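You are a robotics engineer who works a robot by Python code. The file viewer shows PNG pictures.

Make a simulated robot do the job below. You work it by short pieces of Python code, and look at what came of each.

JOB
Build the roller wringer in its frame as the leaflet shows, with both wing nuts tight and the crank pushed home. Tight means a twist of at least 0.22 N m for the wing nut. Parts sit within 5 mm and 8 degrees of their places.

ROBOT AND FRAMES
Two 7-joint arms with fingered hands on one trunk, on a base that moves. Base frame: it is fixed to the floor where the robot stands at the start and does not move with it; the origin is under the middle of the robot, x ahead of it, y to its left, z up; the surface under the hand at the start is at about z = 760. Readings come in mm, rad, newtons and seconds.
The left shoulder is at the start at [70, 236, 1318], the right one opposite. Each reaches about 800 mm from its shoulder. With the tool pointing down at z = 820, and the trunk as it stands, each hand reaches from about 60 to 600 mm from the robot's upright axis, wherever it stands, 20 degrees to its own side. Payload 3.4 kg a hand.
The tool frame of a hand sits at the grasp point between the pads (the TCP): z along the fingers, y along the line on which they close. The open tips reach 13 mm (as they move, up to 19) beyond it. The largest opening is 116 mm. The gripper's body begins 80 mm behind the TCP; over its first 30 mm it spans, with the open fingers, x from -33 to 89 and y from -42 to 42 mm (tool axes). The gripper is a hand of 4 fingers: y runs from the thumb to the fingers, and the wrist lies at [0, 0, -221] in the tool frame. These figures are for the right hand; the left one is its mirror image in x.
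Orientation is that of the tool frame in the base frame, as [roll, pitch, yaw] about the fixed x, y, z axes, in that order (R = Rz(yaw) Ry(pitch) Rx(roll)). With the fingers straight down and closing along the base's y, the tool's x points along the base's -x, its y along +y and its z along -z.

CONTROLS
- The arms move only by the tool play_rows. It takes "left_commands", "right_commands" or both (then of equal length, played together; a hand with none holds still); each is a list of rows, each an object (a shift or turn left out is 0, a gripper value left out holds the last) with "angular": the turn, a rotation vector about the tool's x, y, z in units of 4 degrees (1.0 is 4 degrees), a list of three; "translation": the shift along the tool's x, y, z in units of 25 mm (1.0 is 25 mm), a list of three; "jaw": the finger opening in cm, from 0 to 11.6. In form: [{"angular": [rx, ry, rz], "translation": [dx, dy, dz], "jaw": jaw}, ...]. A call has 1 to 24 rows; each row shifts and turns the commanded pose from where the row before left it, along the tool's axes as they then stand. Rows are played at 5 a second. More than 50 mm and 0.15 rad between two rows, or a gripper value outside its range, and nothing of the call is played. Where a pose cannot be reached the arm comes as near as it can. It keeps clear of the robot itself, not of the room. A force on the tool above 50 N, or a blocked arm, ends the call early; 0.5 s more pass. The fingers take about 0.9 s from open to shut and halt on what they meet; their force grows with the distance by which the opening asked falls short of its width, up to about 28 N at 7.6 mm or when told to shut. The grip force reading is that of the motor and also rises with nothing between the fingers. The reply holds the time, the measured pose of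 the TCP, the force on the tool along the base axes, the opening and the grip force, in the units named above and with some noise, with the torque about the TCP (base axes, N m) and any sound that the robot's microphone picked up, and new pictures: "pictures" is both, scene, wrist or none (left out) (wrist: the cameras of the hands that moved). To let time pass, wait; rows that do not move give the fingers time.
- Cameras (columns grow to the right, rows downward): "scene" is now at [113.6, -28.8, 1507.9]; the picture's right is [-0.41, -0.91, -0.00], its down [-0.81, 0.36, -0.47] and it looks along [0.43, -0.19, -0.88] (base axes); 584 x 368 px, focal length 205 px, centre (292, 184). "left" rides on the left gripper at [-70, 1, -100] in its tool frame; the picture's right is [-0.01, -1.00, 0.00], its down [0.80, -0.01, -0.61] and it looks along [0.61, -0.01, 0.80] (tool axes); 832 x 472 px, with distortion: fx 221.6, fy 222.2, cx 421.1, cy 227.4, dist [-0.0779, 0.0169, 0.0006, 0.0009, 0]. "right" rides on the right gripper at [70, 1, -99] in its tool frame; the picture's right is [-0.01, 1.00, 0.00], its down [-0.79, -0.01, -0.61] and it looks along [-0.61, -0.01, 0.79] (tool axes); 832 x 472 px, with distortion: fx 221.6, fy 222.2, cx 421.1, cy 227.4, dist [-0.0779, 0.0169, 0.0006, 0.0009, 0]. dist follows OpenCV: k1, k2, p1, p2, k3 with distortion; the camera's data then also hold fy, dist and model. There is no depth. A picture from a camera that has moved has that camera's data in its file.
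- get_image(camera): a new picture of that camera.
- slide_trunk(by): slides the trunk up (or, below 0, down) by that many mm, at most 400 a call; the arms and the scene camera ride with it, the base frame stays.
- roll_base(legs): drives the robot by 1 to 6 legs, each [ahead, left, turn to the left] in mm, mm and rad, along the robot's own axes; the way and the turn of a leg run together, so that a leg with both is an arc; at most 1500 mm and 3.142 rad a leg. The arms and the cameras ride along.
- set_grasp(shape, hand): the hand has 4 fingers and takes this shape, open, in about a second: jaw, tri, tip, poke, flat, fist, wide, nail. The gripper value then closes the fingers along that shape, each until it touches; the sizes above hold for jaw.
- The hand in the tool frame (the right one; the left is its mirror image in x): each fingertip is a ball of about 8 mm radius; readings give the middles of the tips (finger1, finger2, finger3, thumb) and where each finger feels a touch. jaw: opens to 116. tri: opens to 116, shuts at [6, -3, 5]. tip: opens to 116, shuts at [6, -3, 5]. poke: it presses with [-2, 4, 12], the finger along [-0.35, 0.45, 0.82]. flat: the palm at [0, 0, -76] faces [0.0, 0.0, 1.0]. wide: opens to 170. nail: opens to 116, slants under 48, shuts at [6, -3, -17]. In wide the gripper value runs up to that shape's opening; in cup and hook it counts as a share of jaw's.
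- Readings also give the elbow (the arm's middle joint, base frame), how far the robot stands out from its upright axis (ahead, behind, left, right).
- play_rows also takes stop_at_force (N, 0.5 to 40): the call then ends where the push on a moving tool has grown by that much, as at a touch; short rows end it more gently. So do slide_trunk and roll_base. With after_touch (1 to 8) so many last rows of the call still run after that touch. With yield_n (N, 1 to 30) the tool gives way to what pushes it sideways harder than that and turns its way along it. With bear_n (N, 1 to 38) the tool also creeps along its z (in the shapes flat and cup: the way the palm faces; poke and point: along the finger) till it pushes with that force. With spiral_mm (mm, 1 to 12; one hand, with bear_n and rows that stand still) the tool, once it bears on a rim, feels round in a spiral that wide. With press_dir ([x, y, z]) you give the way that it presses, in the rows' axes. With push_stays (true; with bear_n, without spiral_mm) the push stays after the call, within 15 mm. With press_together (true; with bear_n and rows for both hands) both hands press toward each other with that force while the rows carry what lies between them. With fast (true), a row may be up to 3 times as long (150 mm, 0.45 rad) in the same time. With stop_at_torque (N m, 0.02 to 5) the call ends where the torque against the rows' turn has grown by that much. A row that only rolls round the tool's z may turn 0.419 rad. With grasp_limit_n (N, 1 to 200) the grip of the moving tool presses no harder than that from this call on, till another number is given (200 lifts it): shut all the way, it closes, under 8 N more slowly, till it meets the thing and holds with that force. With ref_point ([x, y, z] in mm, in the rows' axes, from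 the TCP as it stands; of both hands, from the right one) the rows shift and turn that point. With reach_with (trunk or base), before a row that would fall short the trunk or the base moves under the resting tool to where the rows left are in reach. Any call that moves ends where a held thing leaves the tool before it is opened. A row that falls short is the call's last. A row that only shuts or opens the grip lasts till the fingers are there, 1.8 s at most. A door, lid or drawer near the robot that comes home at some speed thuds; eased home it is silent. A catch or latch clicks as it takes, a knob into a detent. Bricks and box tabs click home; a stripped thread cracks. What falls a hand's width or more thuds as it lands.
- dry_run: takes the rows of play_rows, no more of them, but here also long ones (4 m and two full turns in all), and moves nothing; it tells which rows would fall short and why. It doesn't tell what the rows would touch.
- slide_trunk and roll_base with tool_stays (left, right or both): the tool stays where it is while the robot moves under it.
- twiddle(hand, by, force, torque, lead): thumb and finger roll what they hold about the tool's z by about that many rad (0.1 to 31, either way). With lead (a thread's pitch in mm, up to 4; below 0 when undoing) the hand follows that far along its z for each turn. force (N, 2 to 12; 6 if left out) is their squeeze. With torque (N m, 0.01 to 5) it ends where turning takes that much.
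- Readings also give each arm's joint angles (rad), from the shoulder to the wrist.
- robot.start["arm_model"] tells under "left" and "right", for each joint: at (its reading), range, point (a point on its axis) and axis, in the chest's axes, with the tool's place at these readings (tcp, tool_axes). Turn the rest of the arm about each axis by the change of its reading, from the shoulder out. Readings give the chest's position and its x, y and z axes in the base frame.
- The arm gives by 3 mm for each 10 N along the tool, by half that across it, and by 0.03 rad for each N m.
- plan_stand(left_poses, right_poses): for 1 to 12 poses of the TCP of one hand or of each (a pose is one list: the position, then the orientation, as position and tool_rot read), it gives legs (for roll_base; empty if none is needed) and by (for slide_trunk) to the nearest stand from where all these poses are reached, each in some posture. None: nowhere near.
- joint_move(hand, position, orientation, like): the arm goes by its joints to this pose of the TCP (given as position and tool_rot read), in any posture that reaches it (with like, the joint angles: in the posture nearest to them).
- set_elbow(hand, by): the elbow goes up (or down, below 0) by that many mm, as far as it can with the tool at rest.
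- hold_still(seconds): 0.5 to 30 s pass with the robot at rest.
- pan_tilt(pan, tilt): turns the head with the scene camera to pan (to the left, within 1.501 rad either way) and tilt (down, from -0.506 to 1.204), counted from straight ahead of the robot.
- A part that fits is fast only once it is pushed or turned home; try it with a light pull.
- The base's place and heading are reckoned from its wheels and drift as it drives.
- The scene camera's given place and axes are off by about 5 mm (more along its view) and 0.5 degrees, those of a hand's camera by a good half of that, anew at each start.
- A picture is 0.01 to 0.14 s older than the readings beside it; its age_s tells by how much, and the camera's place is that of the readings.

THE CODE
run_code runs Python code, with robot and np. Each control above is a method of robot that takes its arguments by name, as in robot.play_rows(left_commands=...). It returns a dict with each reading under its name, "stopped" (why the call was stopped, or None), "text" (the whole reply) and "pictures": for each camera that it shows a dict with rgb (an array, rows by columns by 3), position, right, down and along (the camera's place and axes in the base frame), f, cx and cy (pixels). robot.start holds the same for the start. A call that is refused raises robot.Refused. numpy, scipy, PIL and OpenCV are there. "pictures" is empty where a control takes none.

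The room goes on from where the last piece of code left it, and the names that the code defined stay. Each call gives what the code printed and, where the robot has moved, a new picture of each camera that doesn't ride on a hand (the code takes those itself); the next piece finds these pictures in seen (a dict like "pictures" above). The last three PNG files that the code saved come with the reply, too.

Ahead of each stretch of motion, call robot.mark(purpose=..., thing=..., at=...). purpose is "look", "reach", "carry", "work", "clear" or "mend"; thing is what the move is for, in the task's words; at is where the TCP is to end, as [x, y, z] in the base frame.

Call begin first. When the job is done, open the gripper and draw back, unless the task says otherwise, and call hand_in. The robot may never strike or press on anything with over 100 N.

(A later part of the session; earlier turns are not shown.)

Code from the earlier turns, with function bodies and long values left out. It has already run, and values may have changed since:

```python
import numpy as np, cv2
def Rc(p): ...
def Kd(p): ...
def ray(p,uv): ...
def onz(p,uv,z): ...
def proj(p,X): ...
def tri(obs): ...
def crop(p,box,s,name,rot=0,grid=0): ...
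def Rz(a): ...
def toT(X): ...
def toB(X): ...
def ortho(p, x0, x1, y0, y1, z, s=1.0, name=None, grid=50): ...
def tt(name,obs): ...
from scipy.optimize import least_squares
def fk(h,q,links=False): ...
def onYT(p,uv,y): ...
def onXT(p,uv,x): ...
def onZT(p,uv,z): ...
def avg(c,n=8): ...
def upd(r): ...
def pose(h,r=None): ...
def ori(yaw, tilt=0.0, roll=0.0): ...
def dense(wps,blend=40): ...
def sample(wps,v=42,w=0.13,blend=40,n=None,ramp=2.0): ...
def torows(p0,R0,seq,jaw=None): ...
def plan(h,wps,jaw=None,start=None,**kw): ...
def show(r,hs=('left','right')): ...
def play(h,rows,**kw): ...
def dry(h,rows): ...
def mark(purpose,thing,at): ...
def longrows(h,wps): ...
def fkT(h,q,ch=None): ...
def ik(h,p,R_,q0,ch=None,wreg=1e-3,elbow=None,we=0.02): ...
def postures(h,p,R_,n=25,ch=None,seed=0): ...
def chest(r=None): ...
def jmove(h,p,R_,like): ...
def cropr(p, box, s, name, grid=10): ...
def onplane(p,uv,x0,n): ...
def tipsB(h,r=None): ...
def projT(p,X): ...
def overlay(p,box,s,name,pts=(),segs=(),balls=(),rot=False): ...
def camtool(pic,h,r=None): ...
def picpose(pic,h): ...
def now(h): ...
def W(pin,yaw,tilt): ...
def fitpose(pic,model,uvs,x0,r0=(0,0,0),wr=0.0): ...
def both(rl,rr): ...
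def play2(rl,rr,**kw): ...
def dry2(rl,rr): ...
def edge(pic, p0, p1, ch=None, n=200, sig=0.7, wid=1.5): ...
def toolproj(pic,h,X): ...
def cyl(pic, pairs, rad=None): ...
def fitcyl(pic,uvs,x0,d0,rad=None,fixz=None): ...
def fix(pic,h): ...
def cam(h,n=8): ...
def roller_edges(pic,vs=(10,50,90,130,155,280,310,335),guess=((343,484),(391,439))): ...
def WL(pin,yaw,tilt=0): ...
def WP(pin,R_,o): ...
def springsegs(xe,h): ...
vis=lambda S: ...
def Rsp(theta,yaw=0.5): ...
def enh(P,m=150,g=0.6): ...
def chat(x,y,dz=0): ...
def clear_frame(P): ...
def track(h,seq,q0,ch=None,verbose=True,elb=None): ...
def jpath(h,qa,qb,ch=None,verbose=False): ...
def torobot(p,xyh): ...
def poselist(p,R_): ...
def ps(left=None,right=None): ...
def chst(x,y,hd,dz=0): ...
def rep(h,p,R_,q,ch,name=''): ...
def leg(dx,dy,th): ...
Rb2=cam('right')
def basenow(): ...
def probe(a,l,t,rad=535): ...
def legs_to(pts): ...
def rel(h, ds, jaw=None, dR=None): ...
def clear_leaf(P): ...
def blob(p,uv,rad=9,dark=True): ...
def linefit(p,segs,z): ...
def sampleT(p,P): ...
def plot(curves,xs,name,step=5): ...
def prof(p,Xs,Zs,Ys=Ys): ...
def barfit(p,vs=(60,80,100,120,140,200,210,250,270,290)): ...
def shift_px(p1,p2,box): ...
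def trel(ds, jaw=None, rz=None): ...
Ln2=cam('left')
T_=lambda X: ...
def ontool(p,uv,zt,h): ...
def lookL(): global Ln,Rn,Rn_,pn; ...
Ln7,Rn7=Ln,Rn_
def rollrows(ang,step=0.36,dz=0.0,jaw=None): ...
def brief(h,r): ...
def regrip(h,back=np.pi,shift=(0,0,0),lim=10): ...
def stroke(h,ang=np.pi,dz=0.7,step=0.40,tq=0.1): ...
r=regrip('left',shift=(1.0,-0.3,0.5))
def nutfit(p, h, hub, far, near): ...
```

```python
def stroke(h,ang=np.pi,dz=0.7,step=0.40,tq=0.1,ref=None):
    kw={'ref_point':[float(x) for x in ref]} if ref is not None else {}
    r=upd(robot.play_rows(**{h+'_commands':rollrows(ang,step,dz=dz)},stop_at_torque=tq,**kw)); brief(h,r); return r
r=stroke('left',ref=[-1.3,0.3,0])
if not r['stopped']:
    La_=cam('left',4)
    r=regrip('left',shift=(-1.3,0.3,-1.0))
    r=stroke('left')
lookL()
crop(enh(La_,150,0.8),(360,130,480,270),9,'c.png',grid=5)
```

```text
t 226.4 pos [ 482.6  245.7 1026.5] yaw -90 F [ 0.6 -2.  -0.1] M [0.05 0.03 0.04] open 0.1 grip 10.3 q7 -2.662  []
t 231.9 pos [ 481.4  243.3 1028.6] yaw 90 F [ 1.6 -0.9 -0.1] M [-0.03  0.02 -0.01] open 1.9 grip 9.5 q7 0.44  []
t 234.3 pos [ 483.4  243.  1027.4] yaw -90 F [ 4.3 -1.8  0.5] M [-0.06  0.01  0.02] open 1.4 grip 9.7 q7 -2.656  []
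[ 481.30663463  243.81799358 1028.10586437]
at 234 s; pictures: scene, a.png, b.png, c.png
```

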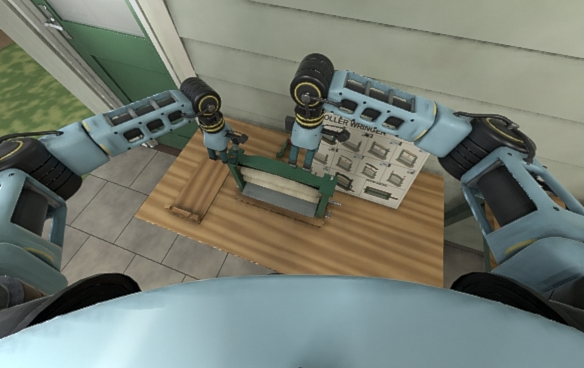

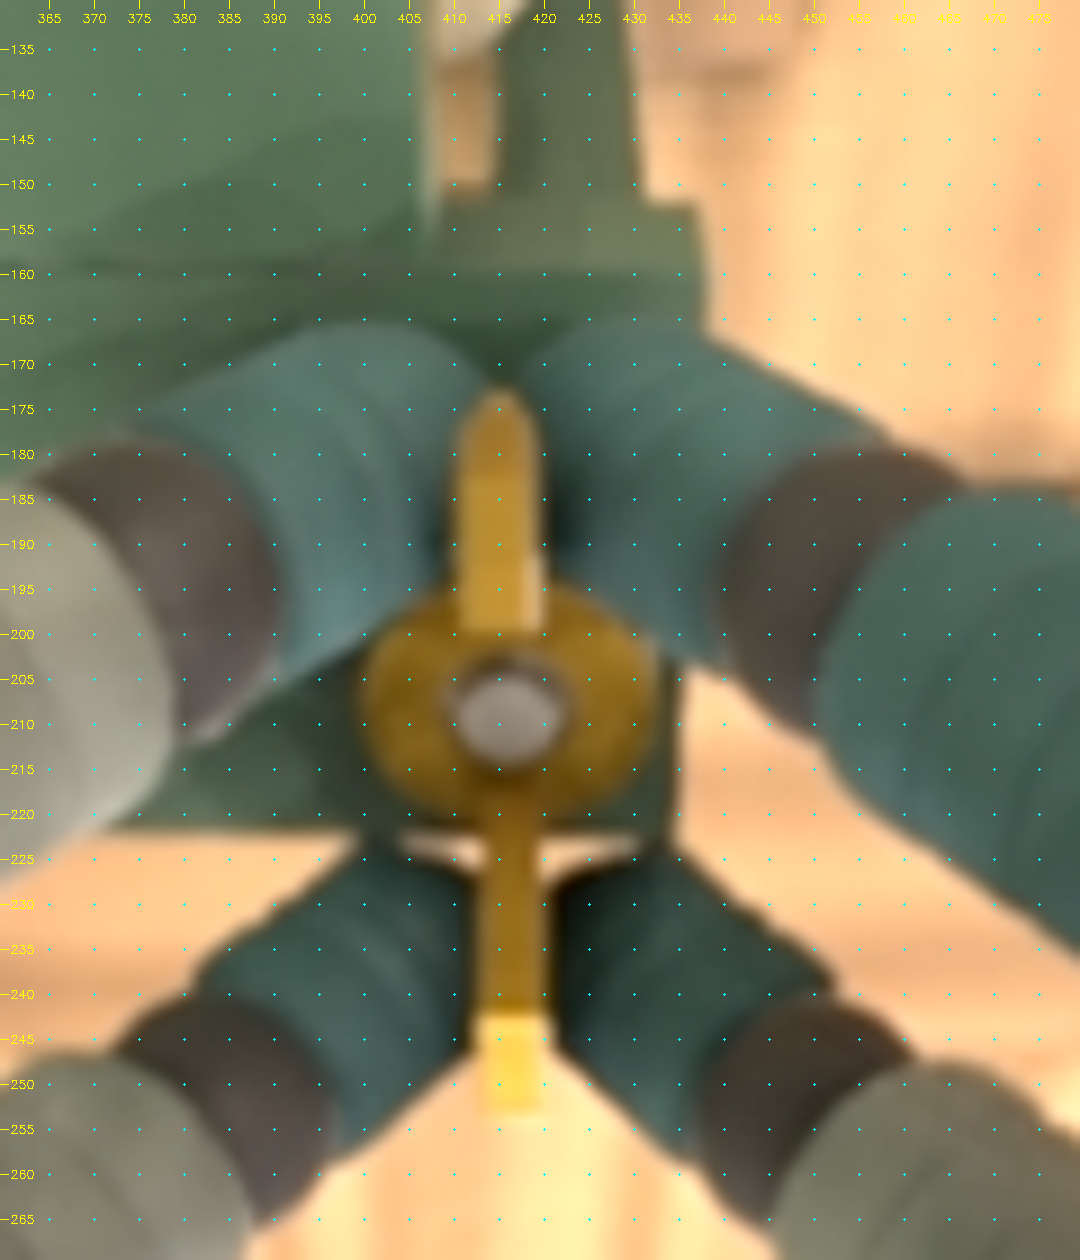

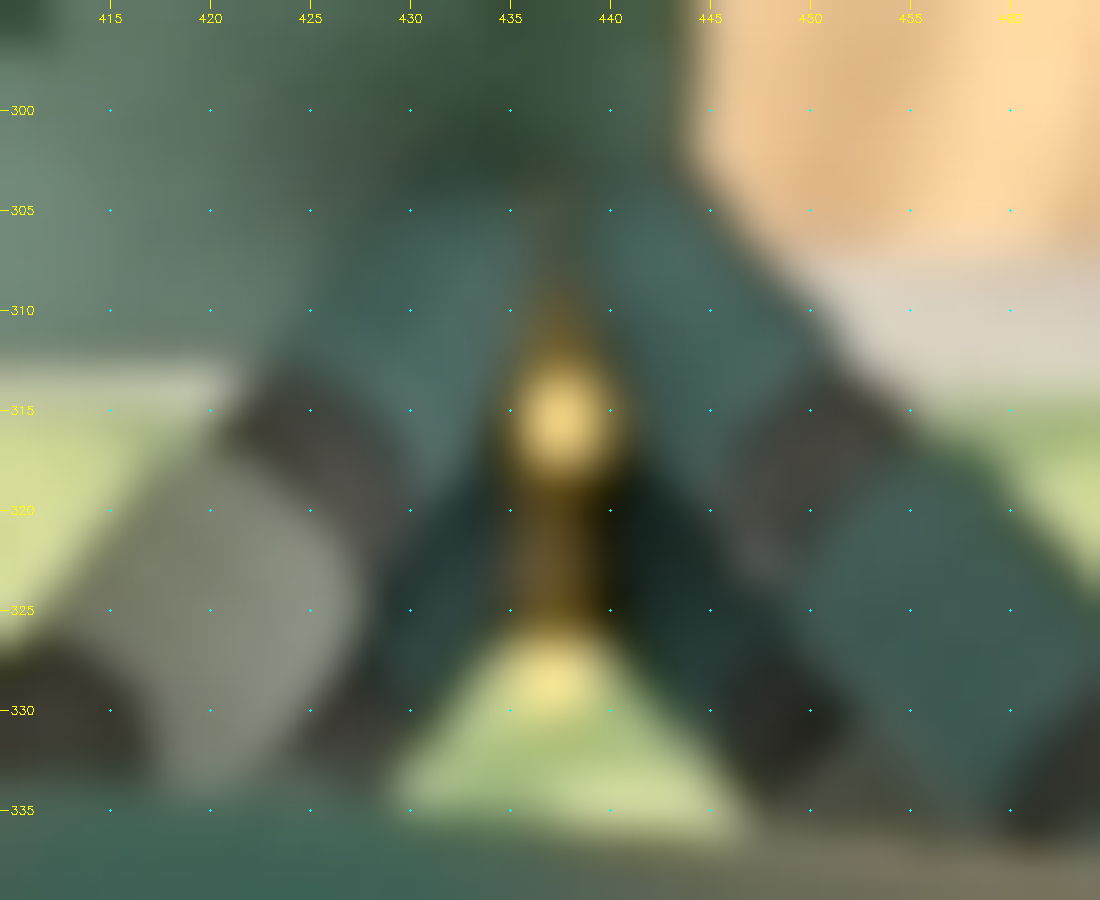

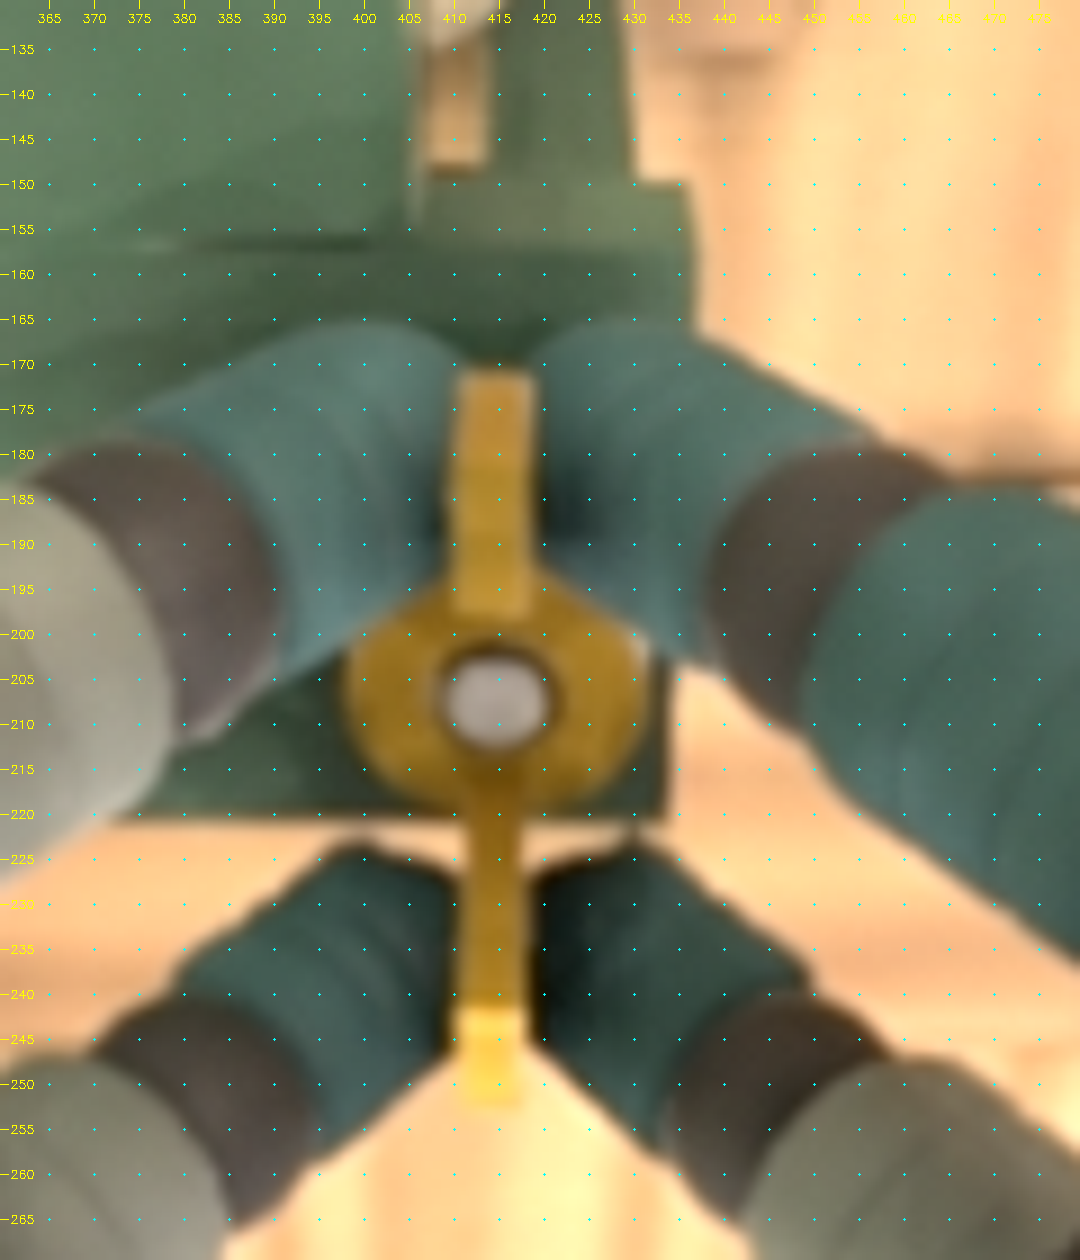

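```python
for i in range(4):
    r=regrip('left',shift=(0.2,0.7,0) if i==0 else (0,0,0))
    r=stroke('left',dz=0.62)
    if r['stopped']: break
lookL()
```

```text
t 239.7 pos [ 481.6  243.9 1028.5] yaw 90 F [-0.3 -0.7 -0.4] M [ 0.02 -0.    0.  ] open 0.2 grip 10.3 q7 0.438  []
t 242.1 pos [ 481.9  243.8 1027.8] yaw -90 F [ 2.4 -1.5 -0.1] M [-0.05 -0.    0.04] open 0.2 grip 10.0 q7 -2.662  []
t 247.2 pos [ 481.7  245.3 1028.3] yaw 90 F [ 2.2 -0.2  0.6] M [ 0.01 -0.02  0.01] open 0.4 grip 10.2 q7 0.438  []
t 249.5 pos [ 482.7  242.8 1026.3] yaw -89 F [ 4.2 -3.3  1. ] M [ 0.01 -0.04  0.03] open 0.0 grip 10.3 q7 -2.656  []
t 255.0 pos [ 480.8  245.1 1026.7] yaw 90 F [1.2 0.9 0.4] M [ 0.03 -0.02  0.02] open 0.0 grip 10.2 q7 0.44  []
t 257.4 pos [ 483.5  242.7 1026.7] yaw -90 F [ 2.7 -2.   0.5] M [ 0.01 -0.02  0.02] open 0.0 grip 9.9 q7 -2.665  []
t 263.1 pos [ 481.2  244.5 1026.8] yaw 90 F [-0.5  0.7  0.1] M [-0.02 -0.01  0.  ] open 0.0 grip 10.3 q7 0.436  []
t 265.5 pos [ 482.7  243.5 1026.1] yaw -90 F [ 2.4 -3.3  1. ] M [0.08 0.04 0.03] open 0.3 grip 10.5 q7 -2.663  []
[ 481.96422639  243.34729605 1026.00178972]
at 265 s; pictures: scene, a.png, b.png
```

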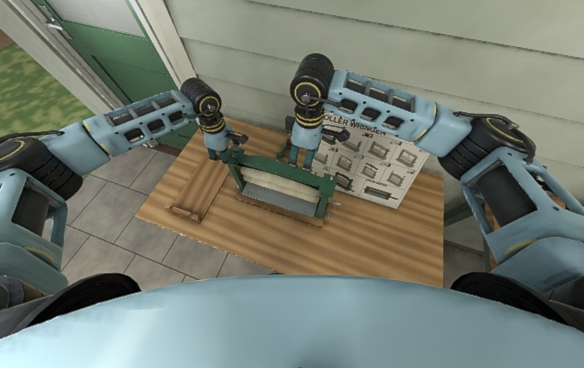

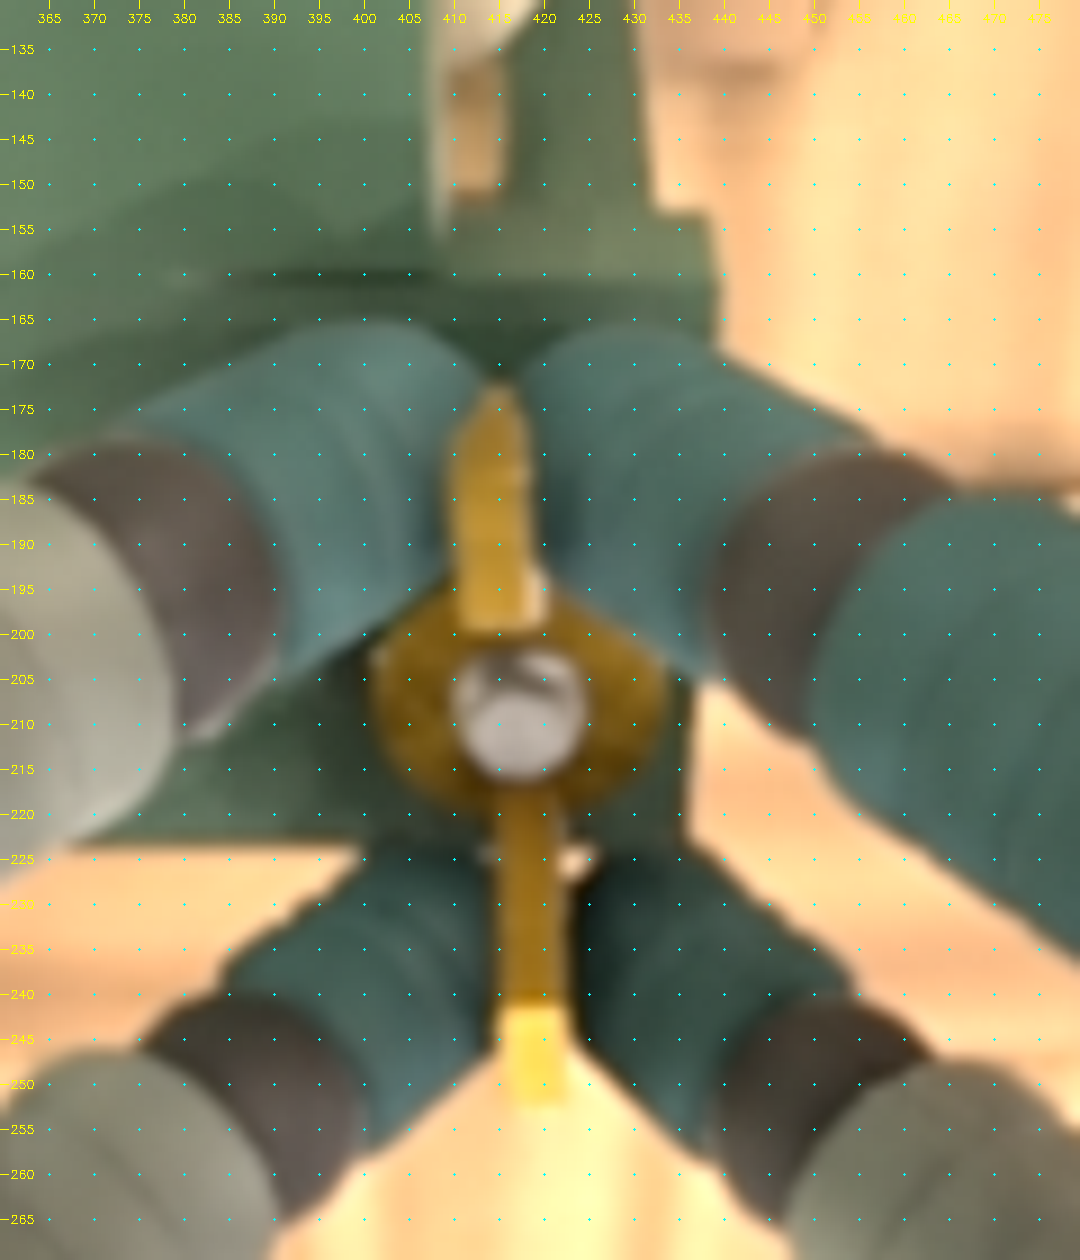

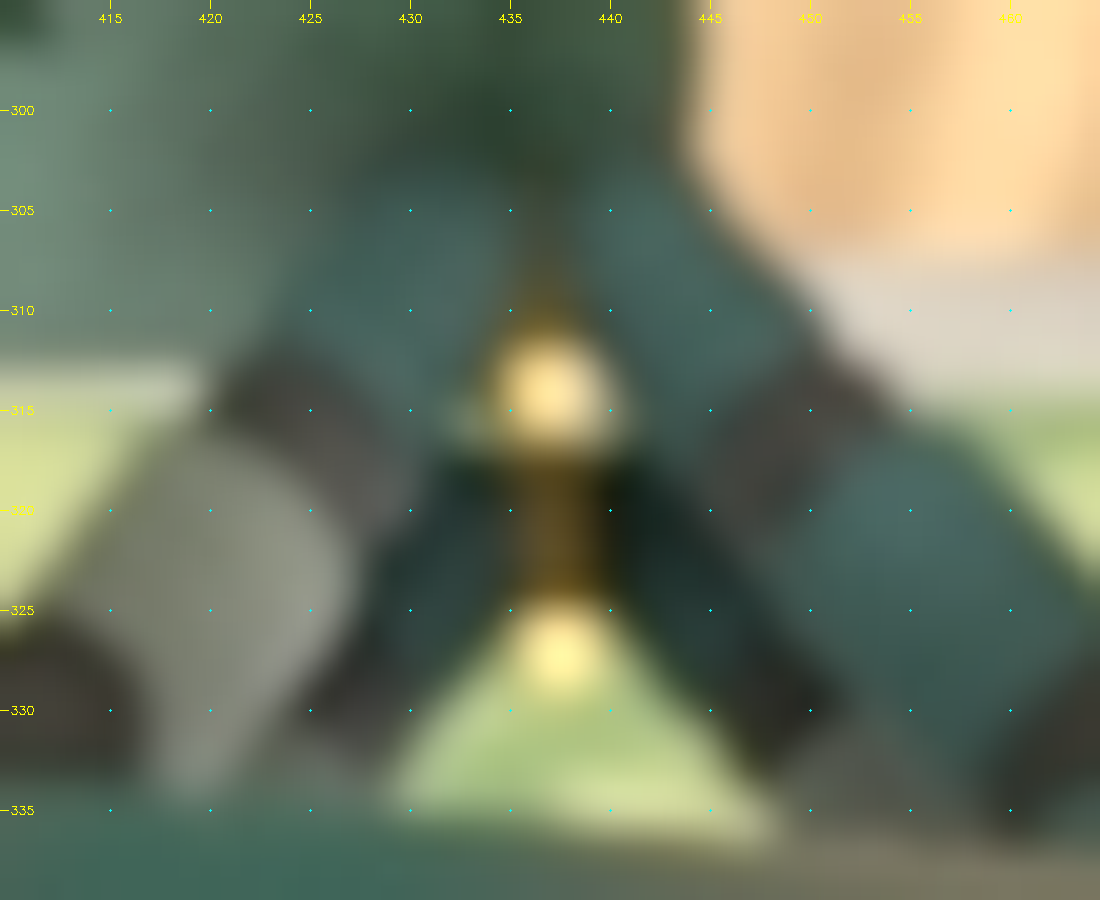

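```python
for i in range(4):
    r=regrip('left',back=np.pi+(0.06 if i==0 else 0))
    r=stroke('left',dz=0.62)
    if r['stopped']: break
lookL()
```

```text
t 271.6 pos [ 482.2  244.4 1026.5] yaw 94 F [ 1.8  0.1 -0.2] M [ 0.   -0.01  0.02] open 0.0 grip 10.3 q7 0.497  []
t 274.0 pos [ 482.1  243.9 1026.1] yaw -71 F [ 0.6 -2.6  0.2] M [ 0.    0.   -0.03] open 0.0 grip 10.1 q7 -2.33 stopped in row 9 (left hand): the torque grew by the amount asked; the commanded pose is now the measured one []
[ 481.07749708  244.37183224 1025.70672473]
at 274 s; pictures: scene, a.png, b.png
```

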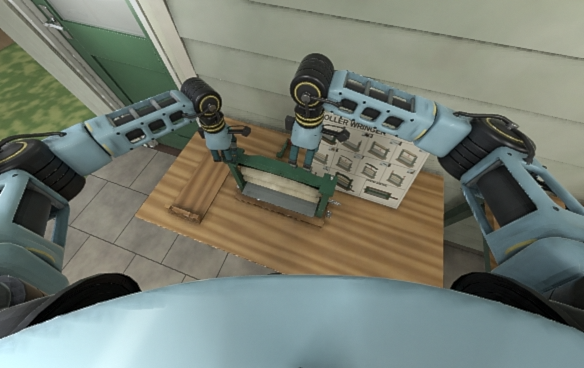

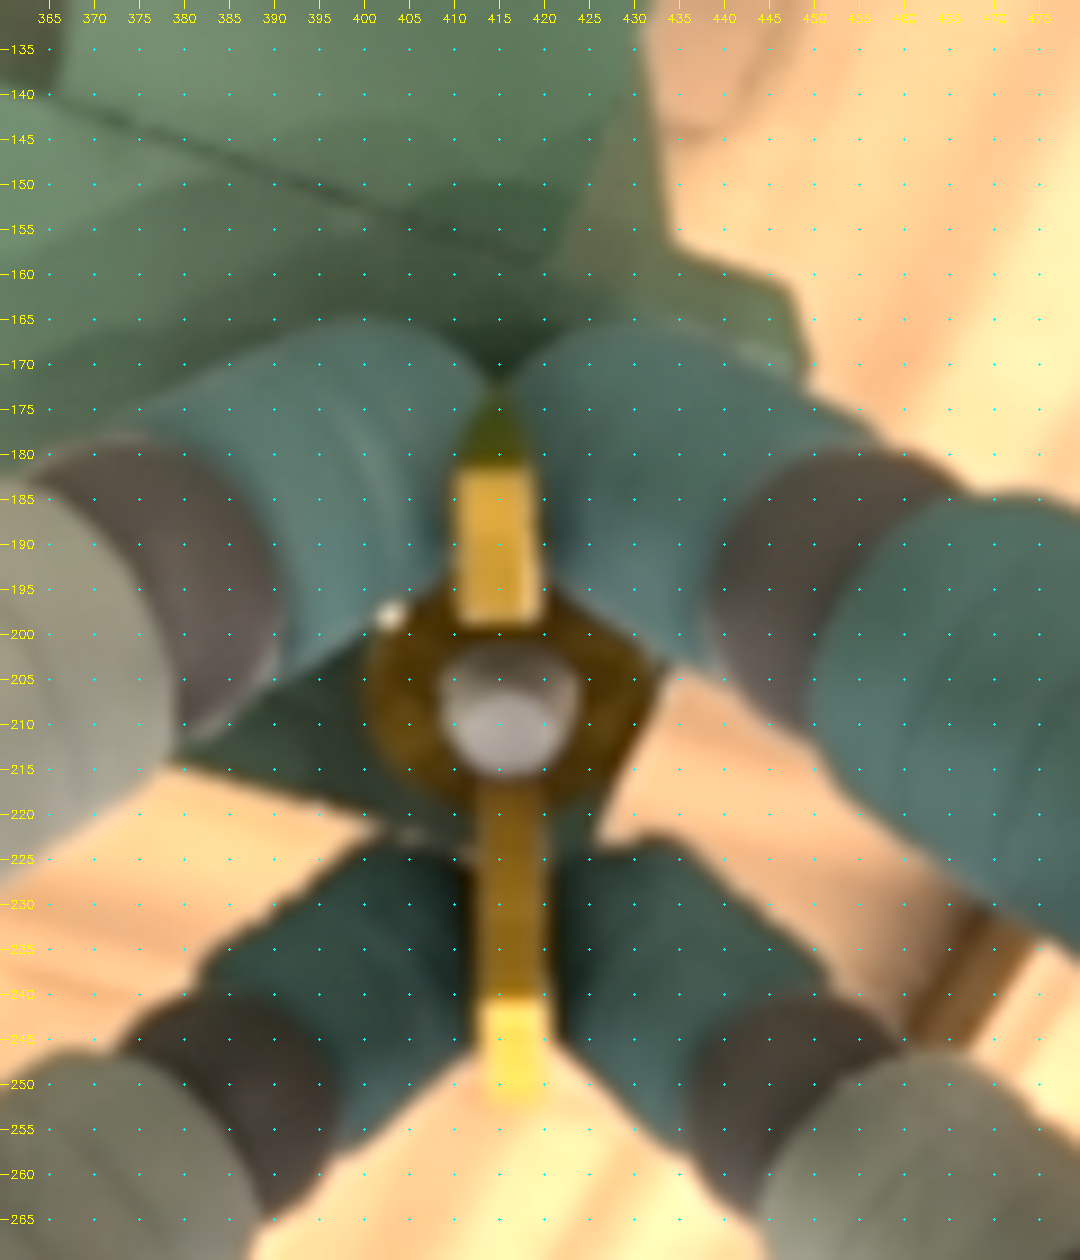

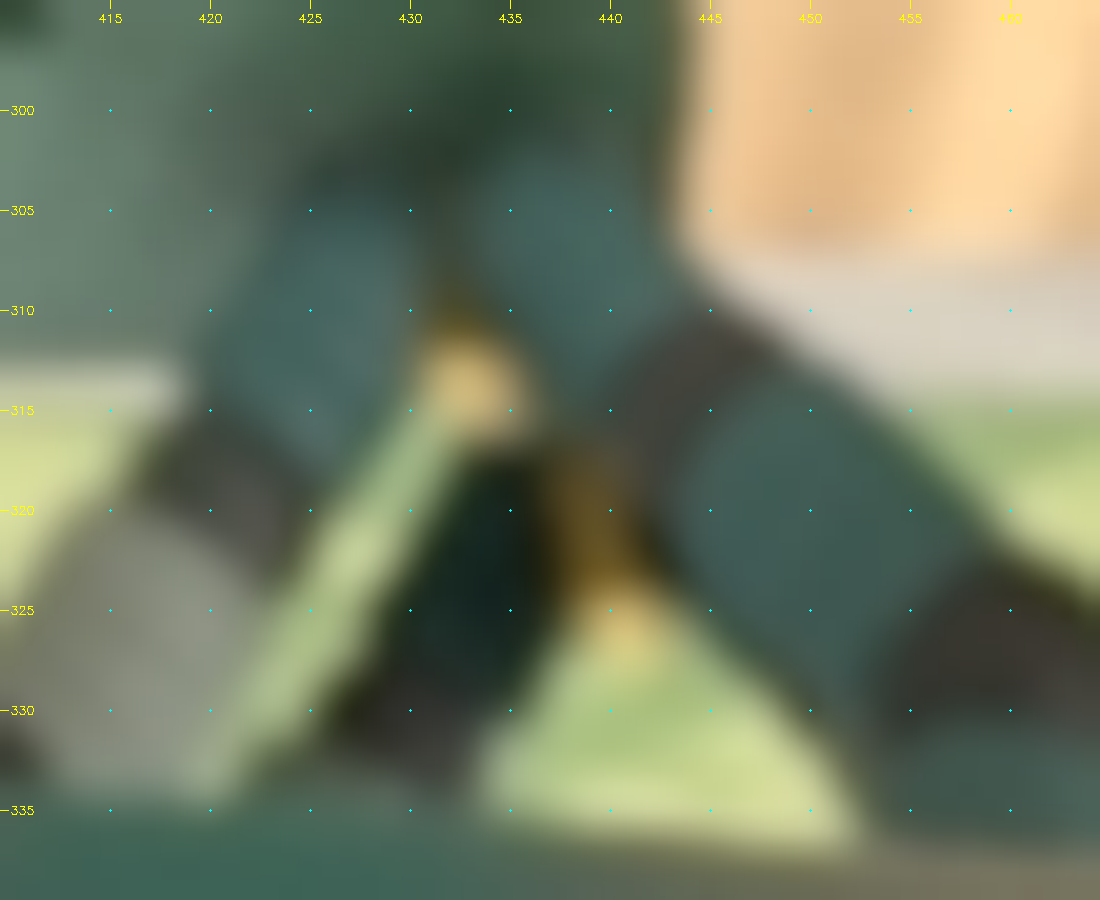

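```python
def tighten(h,ang,tq=0.3,step=0.05):
    n=int(round(ang/step)); rows=[{'jaw':0.0}]+[{'angular':[0,0,float(np.degrees(step)/4)]} for i in range(n)]
    r=upd(robot.play_rows(**{h+'_commands':rows},stop_at_torque=tq,grasp_limit_n=200)); brief(h,r); return r
r=tighten('left',0.6,step=0.06)
print(r['left_fingertips'],r.get('left_touch'))
lookL()
```

```text
t 275.3 pos [ 482.1  243.  1025.6] yaw -74 F [ 1.  -2.   0.8] M [0.01 0.   0.02] open 0.7 grip 28.3 q7 -2.395 stopped in row 4 (left hand): the torque grew by the amount asked; the commanded pose is now the measured one []
[[-19.3, 8.7, 4.0], [18.3, 5.7, 3.5], [19.2, -8.0, 4.7], [-17.9, -6.5, 3.3]] [[-19.0, 2.5, 4.2], [17.8, 1.0, 3.5], [18.6, -3.0, 5.1], [-18.2, -0.5, 2.6]]
[ 482.44533725  243.64774984 1025.94271873]
at 275 s; pictures: scene, a.png, b.png
```

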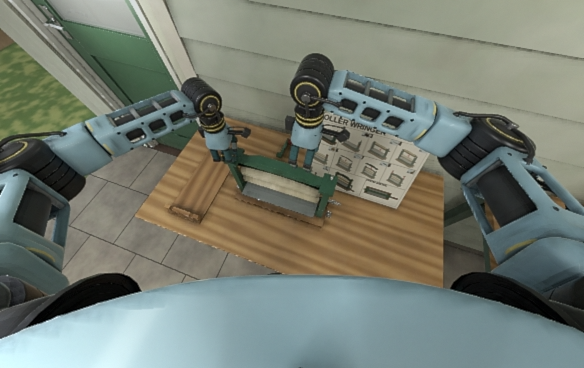

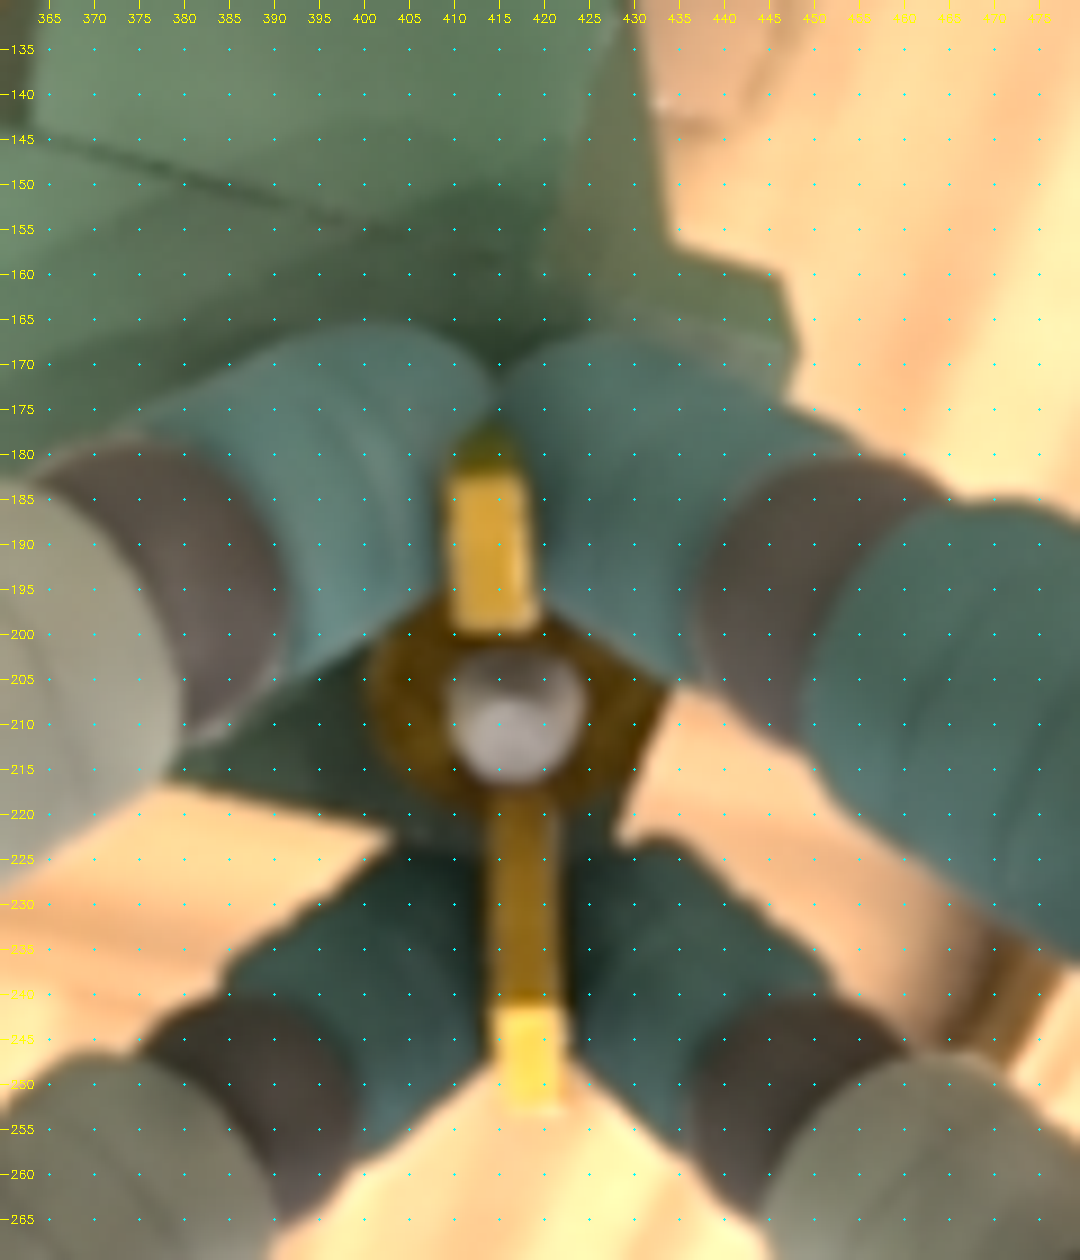

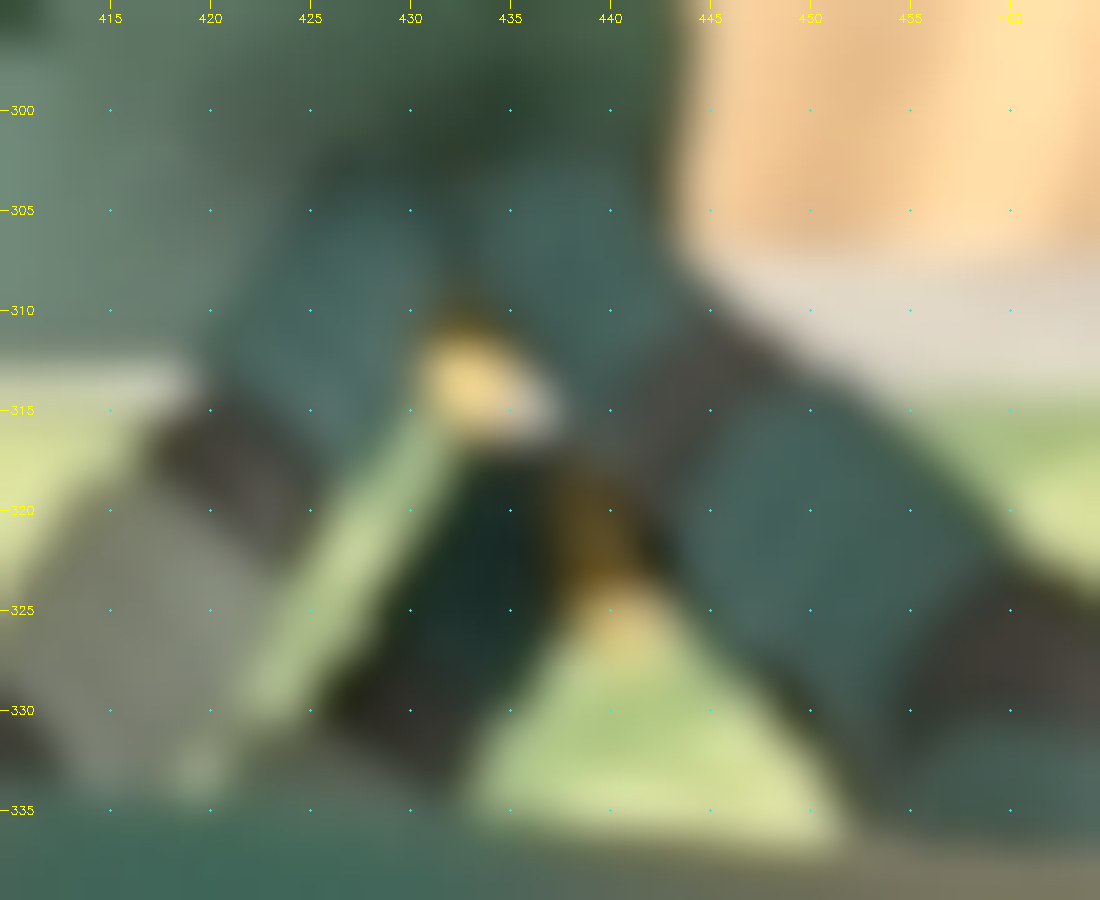

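```python
rows=[{'angular':[0,0,float(np.degrees(a)/4)]} for a in (0.025,0.02,0.015)]+[{},{}]
r=upd(robot.play_rows(left_commands=rows,stop_at_torque=0.38)); brief('left',r)
print(r['left_moment'],r.get('left_mean force'))
lookL()
```

```text
t 276.6 pos [ 482.   243.  1025.6] yaw -76 F [ 2.2 -1.8  0.2] M [ 0.02 -0.    0.25] open 0.7 grip 27.9 q7 -2.424 stopped in row 4 (left hand): the torque grew by the amount asked; the commanded pose is now the measured one []
[0.02, -0.01, 0.25] None
[ 482.64684855  244.84596789 1025.04523258]
at 277 s; pictures: scene, a.png, b.png
```

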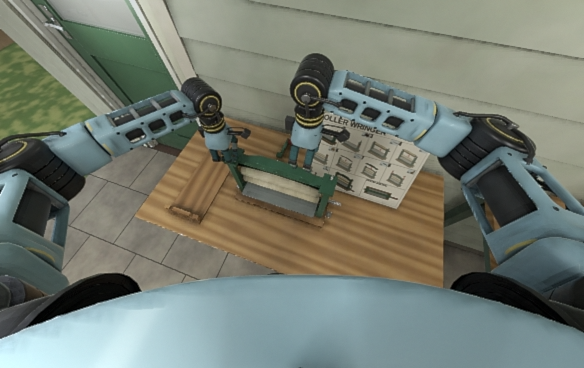

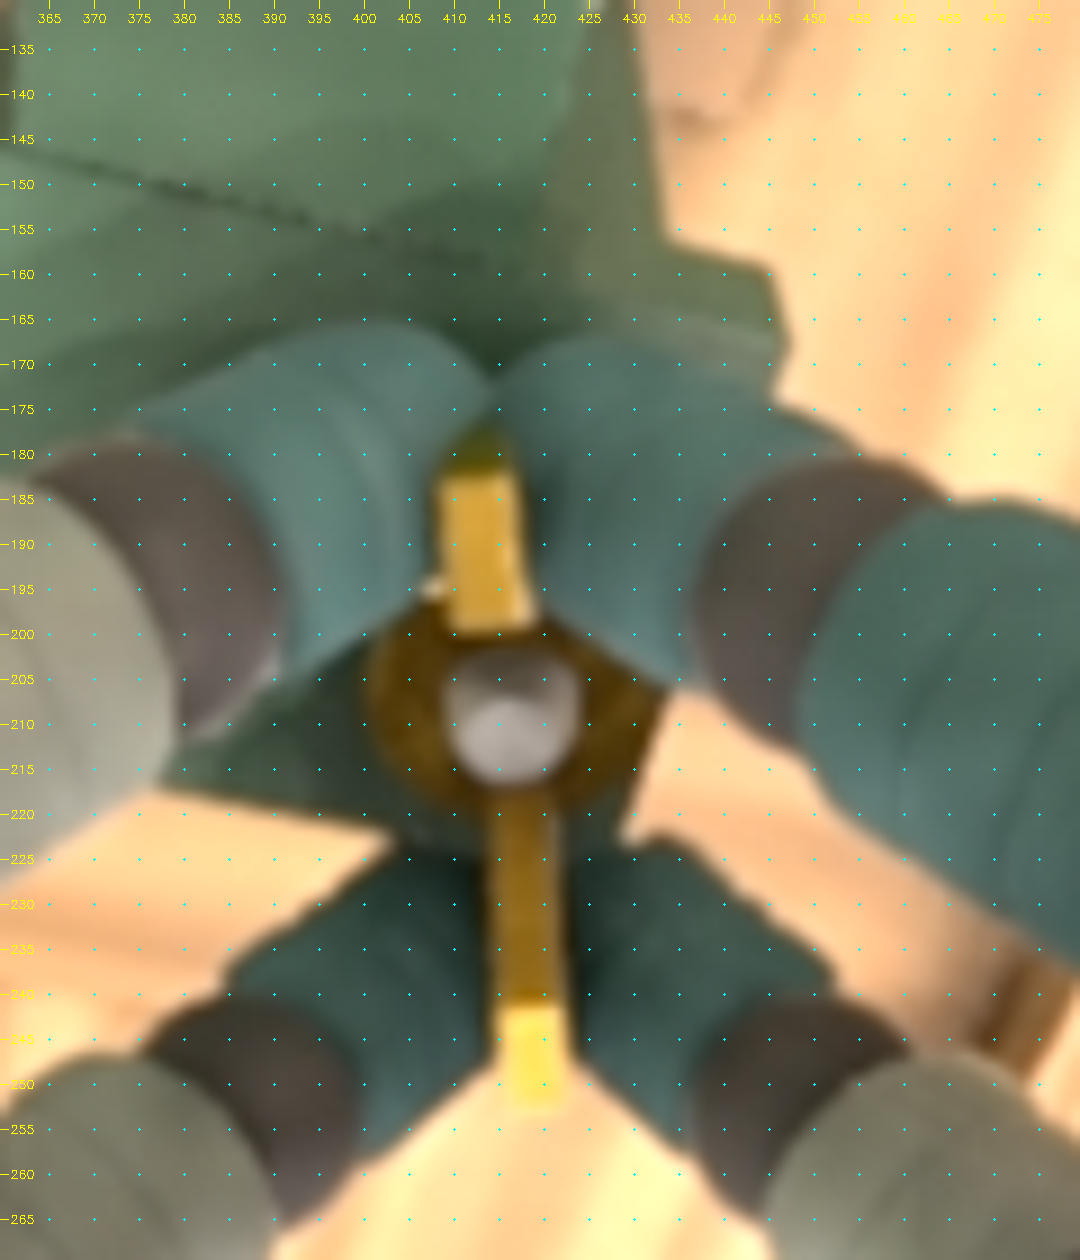

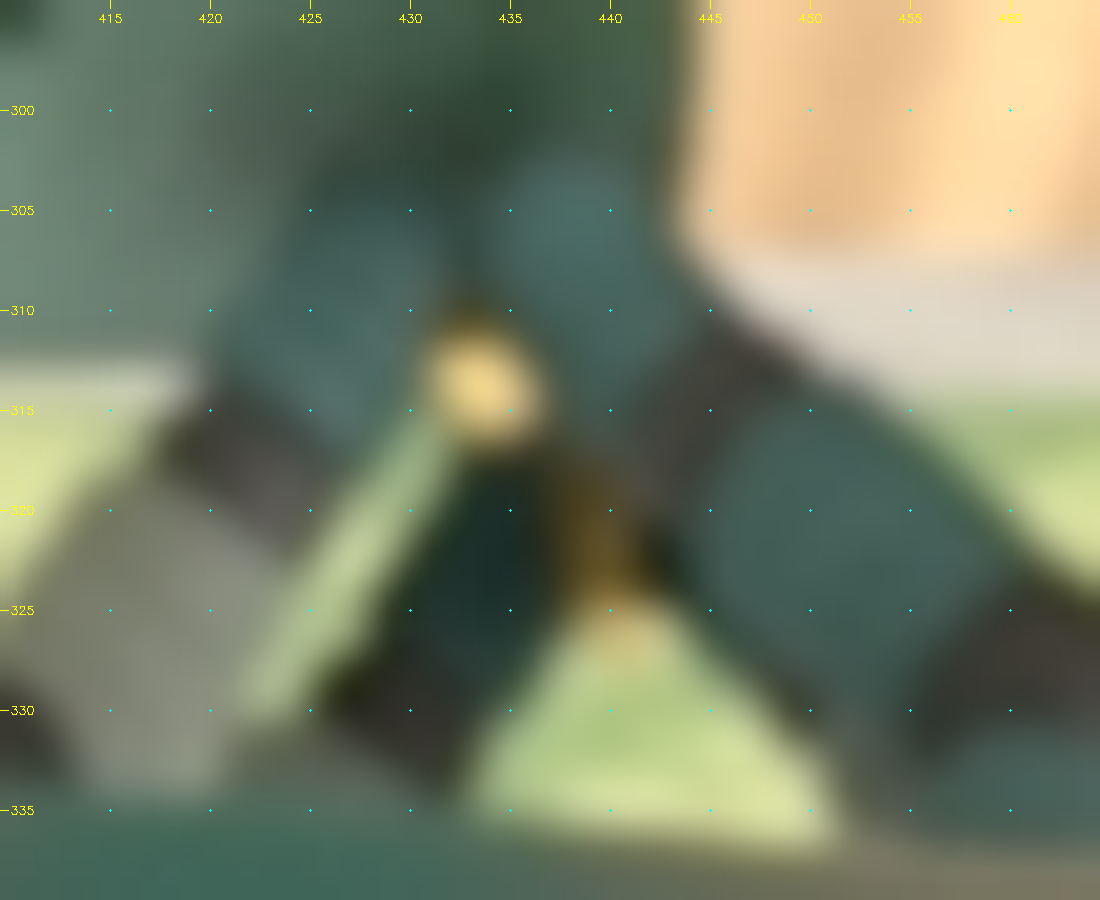

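```python
def seen_in(X,maxd=500,vmax=335):
    res=[]
    for k,v in list(globals().items()):
        if isinstance(v,dict) and 'rgb' in v and v['rgb'].shape[1]==832:
            c=toT(v['position']); d=(toB(X)-v['position'])@np.array(v['along'])
            if 0<d<maxd:
                uv=projT(v,X)[0]
                if 10<uv[0]<825 and 10<uv[1]<vmax: res.append((round(float(d)),k,c.round().tolist(),uv.round().tolist()))
    return sorted(res)
for x in seen_in(np.array([504,-145,886.5]),300): print(x)
print()
for x in seen_in(np.array([712,170,772.]),420): print(x)
crop(enh(Rb2,160,0.8),(765,170,832,245),16,'a.png',grid=5)
crop(enh(Rb2,120,0.8),(705,235,800,305),12,'b.png',grid=5)
```

```text
(112, 'Rb2', [450.0, -354.0, 983.0], [809.0, 207.0])
(113, 'Rb1', [449.0, -356.0, 983.0], [809.0, 206.0])
(116, 'Rb3', [445.0, -364.0, 985.0], [813.0, 210.0])
(117, 'A8', [386.0, -87.0, 891.0], [313.0, 200.0])
(117, 'A9', [387.0, -87.0, 888.0], [314.0, 206.0])
(176, 'Rm3', [471.0, -86.0, 1073.0], [348.0, 140.0])
(176, 'Rm4', [470.0, -86.0, 1073.0], [348.0, 140.0])
(215, 'Rm1', [466.0, -81.0, 1128.0], [358.0, 111.0])
(222, 'Rd', [281.0, -69.0, 923.0], [348.0, 183.0])
(222, 'Re', [281.0, -69.0, 923.0], [348.0, 183.0])
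(222, 'Rf', [281.0, -69.0, 923.0], [348.0, 183.0])
(223, 'Rd2', [280.0, -68.0, 924.0], [347.0, 182.0])
(223, 'Rf2', [280.0, -68.0, 924.0], [347.0, 182.0])
(223, 'Rg_', [280.0, -68.0, 925.0], [347.0, 181.0])
(224, 'Lj', [548.0, 243.0, 1130.0], [777.0, 128.0])
(224, 'Rm2', [471.0, -86.0, 1130.0], [364.0, 129.0])
(226, 'Ra', [277.0, -69.0, 925.0], [349.0, 182.0])
(249, 'Ln6', [409.0, 247.0, 1129.0], [105.0, 165.0])
(249, 'Ln7', [409.0, 247.0, 1129.0], [105.0, 165.0])
(258, 'Ln5', [409.0, 248.0, 1141.0], [115.0, 162.0])
(262, 'Ln4', [413.0, 248.0, 1149.0], [120.0, 158.0])
(280, 'Lb8', [549.0, 351.0, 1198.0], [786.0, 118.0])
(280, 'Lb9', [549.0, 350.0, 1198.0], [785.0, 118.0])
(280, 'Lpost', [549.0, 348.0, 1199.0], [784.0, 118.0])
(281, 'Lb10', [548.0, 350.0, 1198.0], [785.0, 118.0])
(281, 'Lb7', [549.0, 351.0, 1198.0], [785.0, 118.0])
(281, 'Lpre', [548.0, 347.0, 1199.0], [781.0, 118.0])
(283, 'Ll', [550.0, 348.0, 1200.0], [778.0, 120.0])
(283, 'Lt2', [550.0, 348.0, 1200.0], [778.0, 120.0])
(284, 'Lt', [550.0, 348.0, 1200.0], [778.0, 120.0])
(284, 'Lt3', [550.0, 348.0, 1200.0], [778.0, 120.0])

(243, 'Ln', [498.0, 177.0, 1124.0], [249.0, 10.0])
(258, 'Rt2', [403.0, 142.0, 1031.0], [253.0, 50.0])
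(258, 'Rt3', [403.0, 144.0, 1015.0], [265.0, 51.0])
(268, 'Rt', [397.0, 143.0, 1072.0], [229.0, 53.0])
(277, 'La_', [479.0, 176.0, 1126.0], [250.0, 64.0])
(279, 'A1f', [299.0, -109.0, 844.0], [124.0, 169.0])
(282, 'A1b', [300.0, -112.0, 844.0], [128.0, 170.0])
(282, 'Ln8', [480.0, 174.0, 1129.0], [254.0, 66.0])
(287, 'A7b', [380.0, 244.0, 997.0], [366.0, 24.0])
(296, 'A3f', [295.0, -102.0, 793.0], [149.0, 208.0])
(299, 'A3b', [296.0, -105.0, 792.0], [152.0, 208.0])
(300, 'A4b', [296.0, -105.0, 794.0], [153.0, 207.0])
(303, 'A7', [388.0, -88.0, 1004.0], [595.0, 51.0])
(305, 'A9b', [382.0, 241.0, 879.0], [370.0, 111.0])
(306, 'A8b', [381.0, 241.0, 878.0], [370.0, 111.0])
(311, 'A6', [388.0, -86.0, 1030.0], [591.0, 48.0])
(313, 'A8', [386.0, -87.0, 891.0], [593.0, 128.0])
(314, 'A9', [387.0, -87.0, 888.0], [593.0, 131.0])
(314, 'Rr', [334.0, 146.0, 1018.0], [296.0, 54.0])
(316, 'A6b', [382.0, 245.0, 1030.0], [370.0, 45.0])
(332, 'Rb2', [450.0, -354.0, 983.0], [738.0, 283.0])
(334, 'Rb1', [449.0, -356.0, 983.0], [738.0, 281.0])
(337, 'Rb3', [445.0, -364.0, 985.0], [741.0, 283.0])
(338, 'Le', [502.0, 1.0, 1072.0], [285.0, 195.0])
(362, 'Ld2', [500.0, 6.0, 1106.0], [293.0, 183.0])
(366, 'Rb9', [504.0, 10.0, 1111.0], [298.0, 180.0])
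(368, 'Ld', [499.0, 6.0, 1110.0], [296.0, 182.0])
(384, 'Rm3', [471.0, -86.0, 1073.0], [564.0, 254.0])
(384, 'Rm4', [470.0, -86.0, 1073.0], [564.0, 254.0])
(388, 'Rb8', [503.0, 11.0, 1139.0], [304.0, 174.0])
(410, 'Rb7', [504.0, 8.0, 1164.0], [312.0, 170.0])
at 277 s; pictures: a.png, b.png
```

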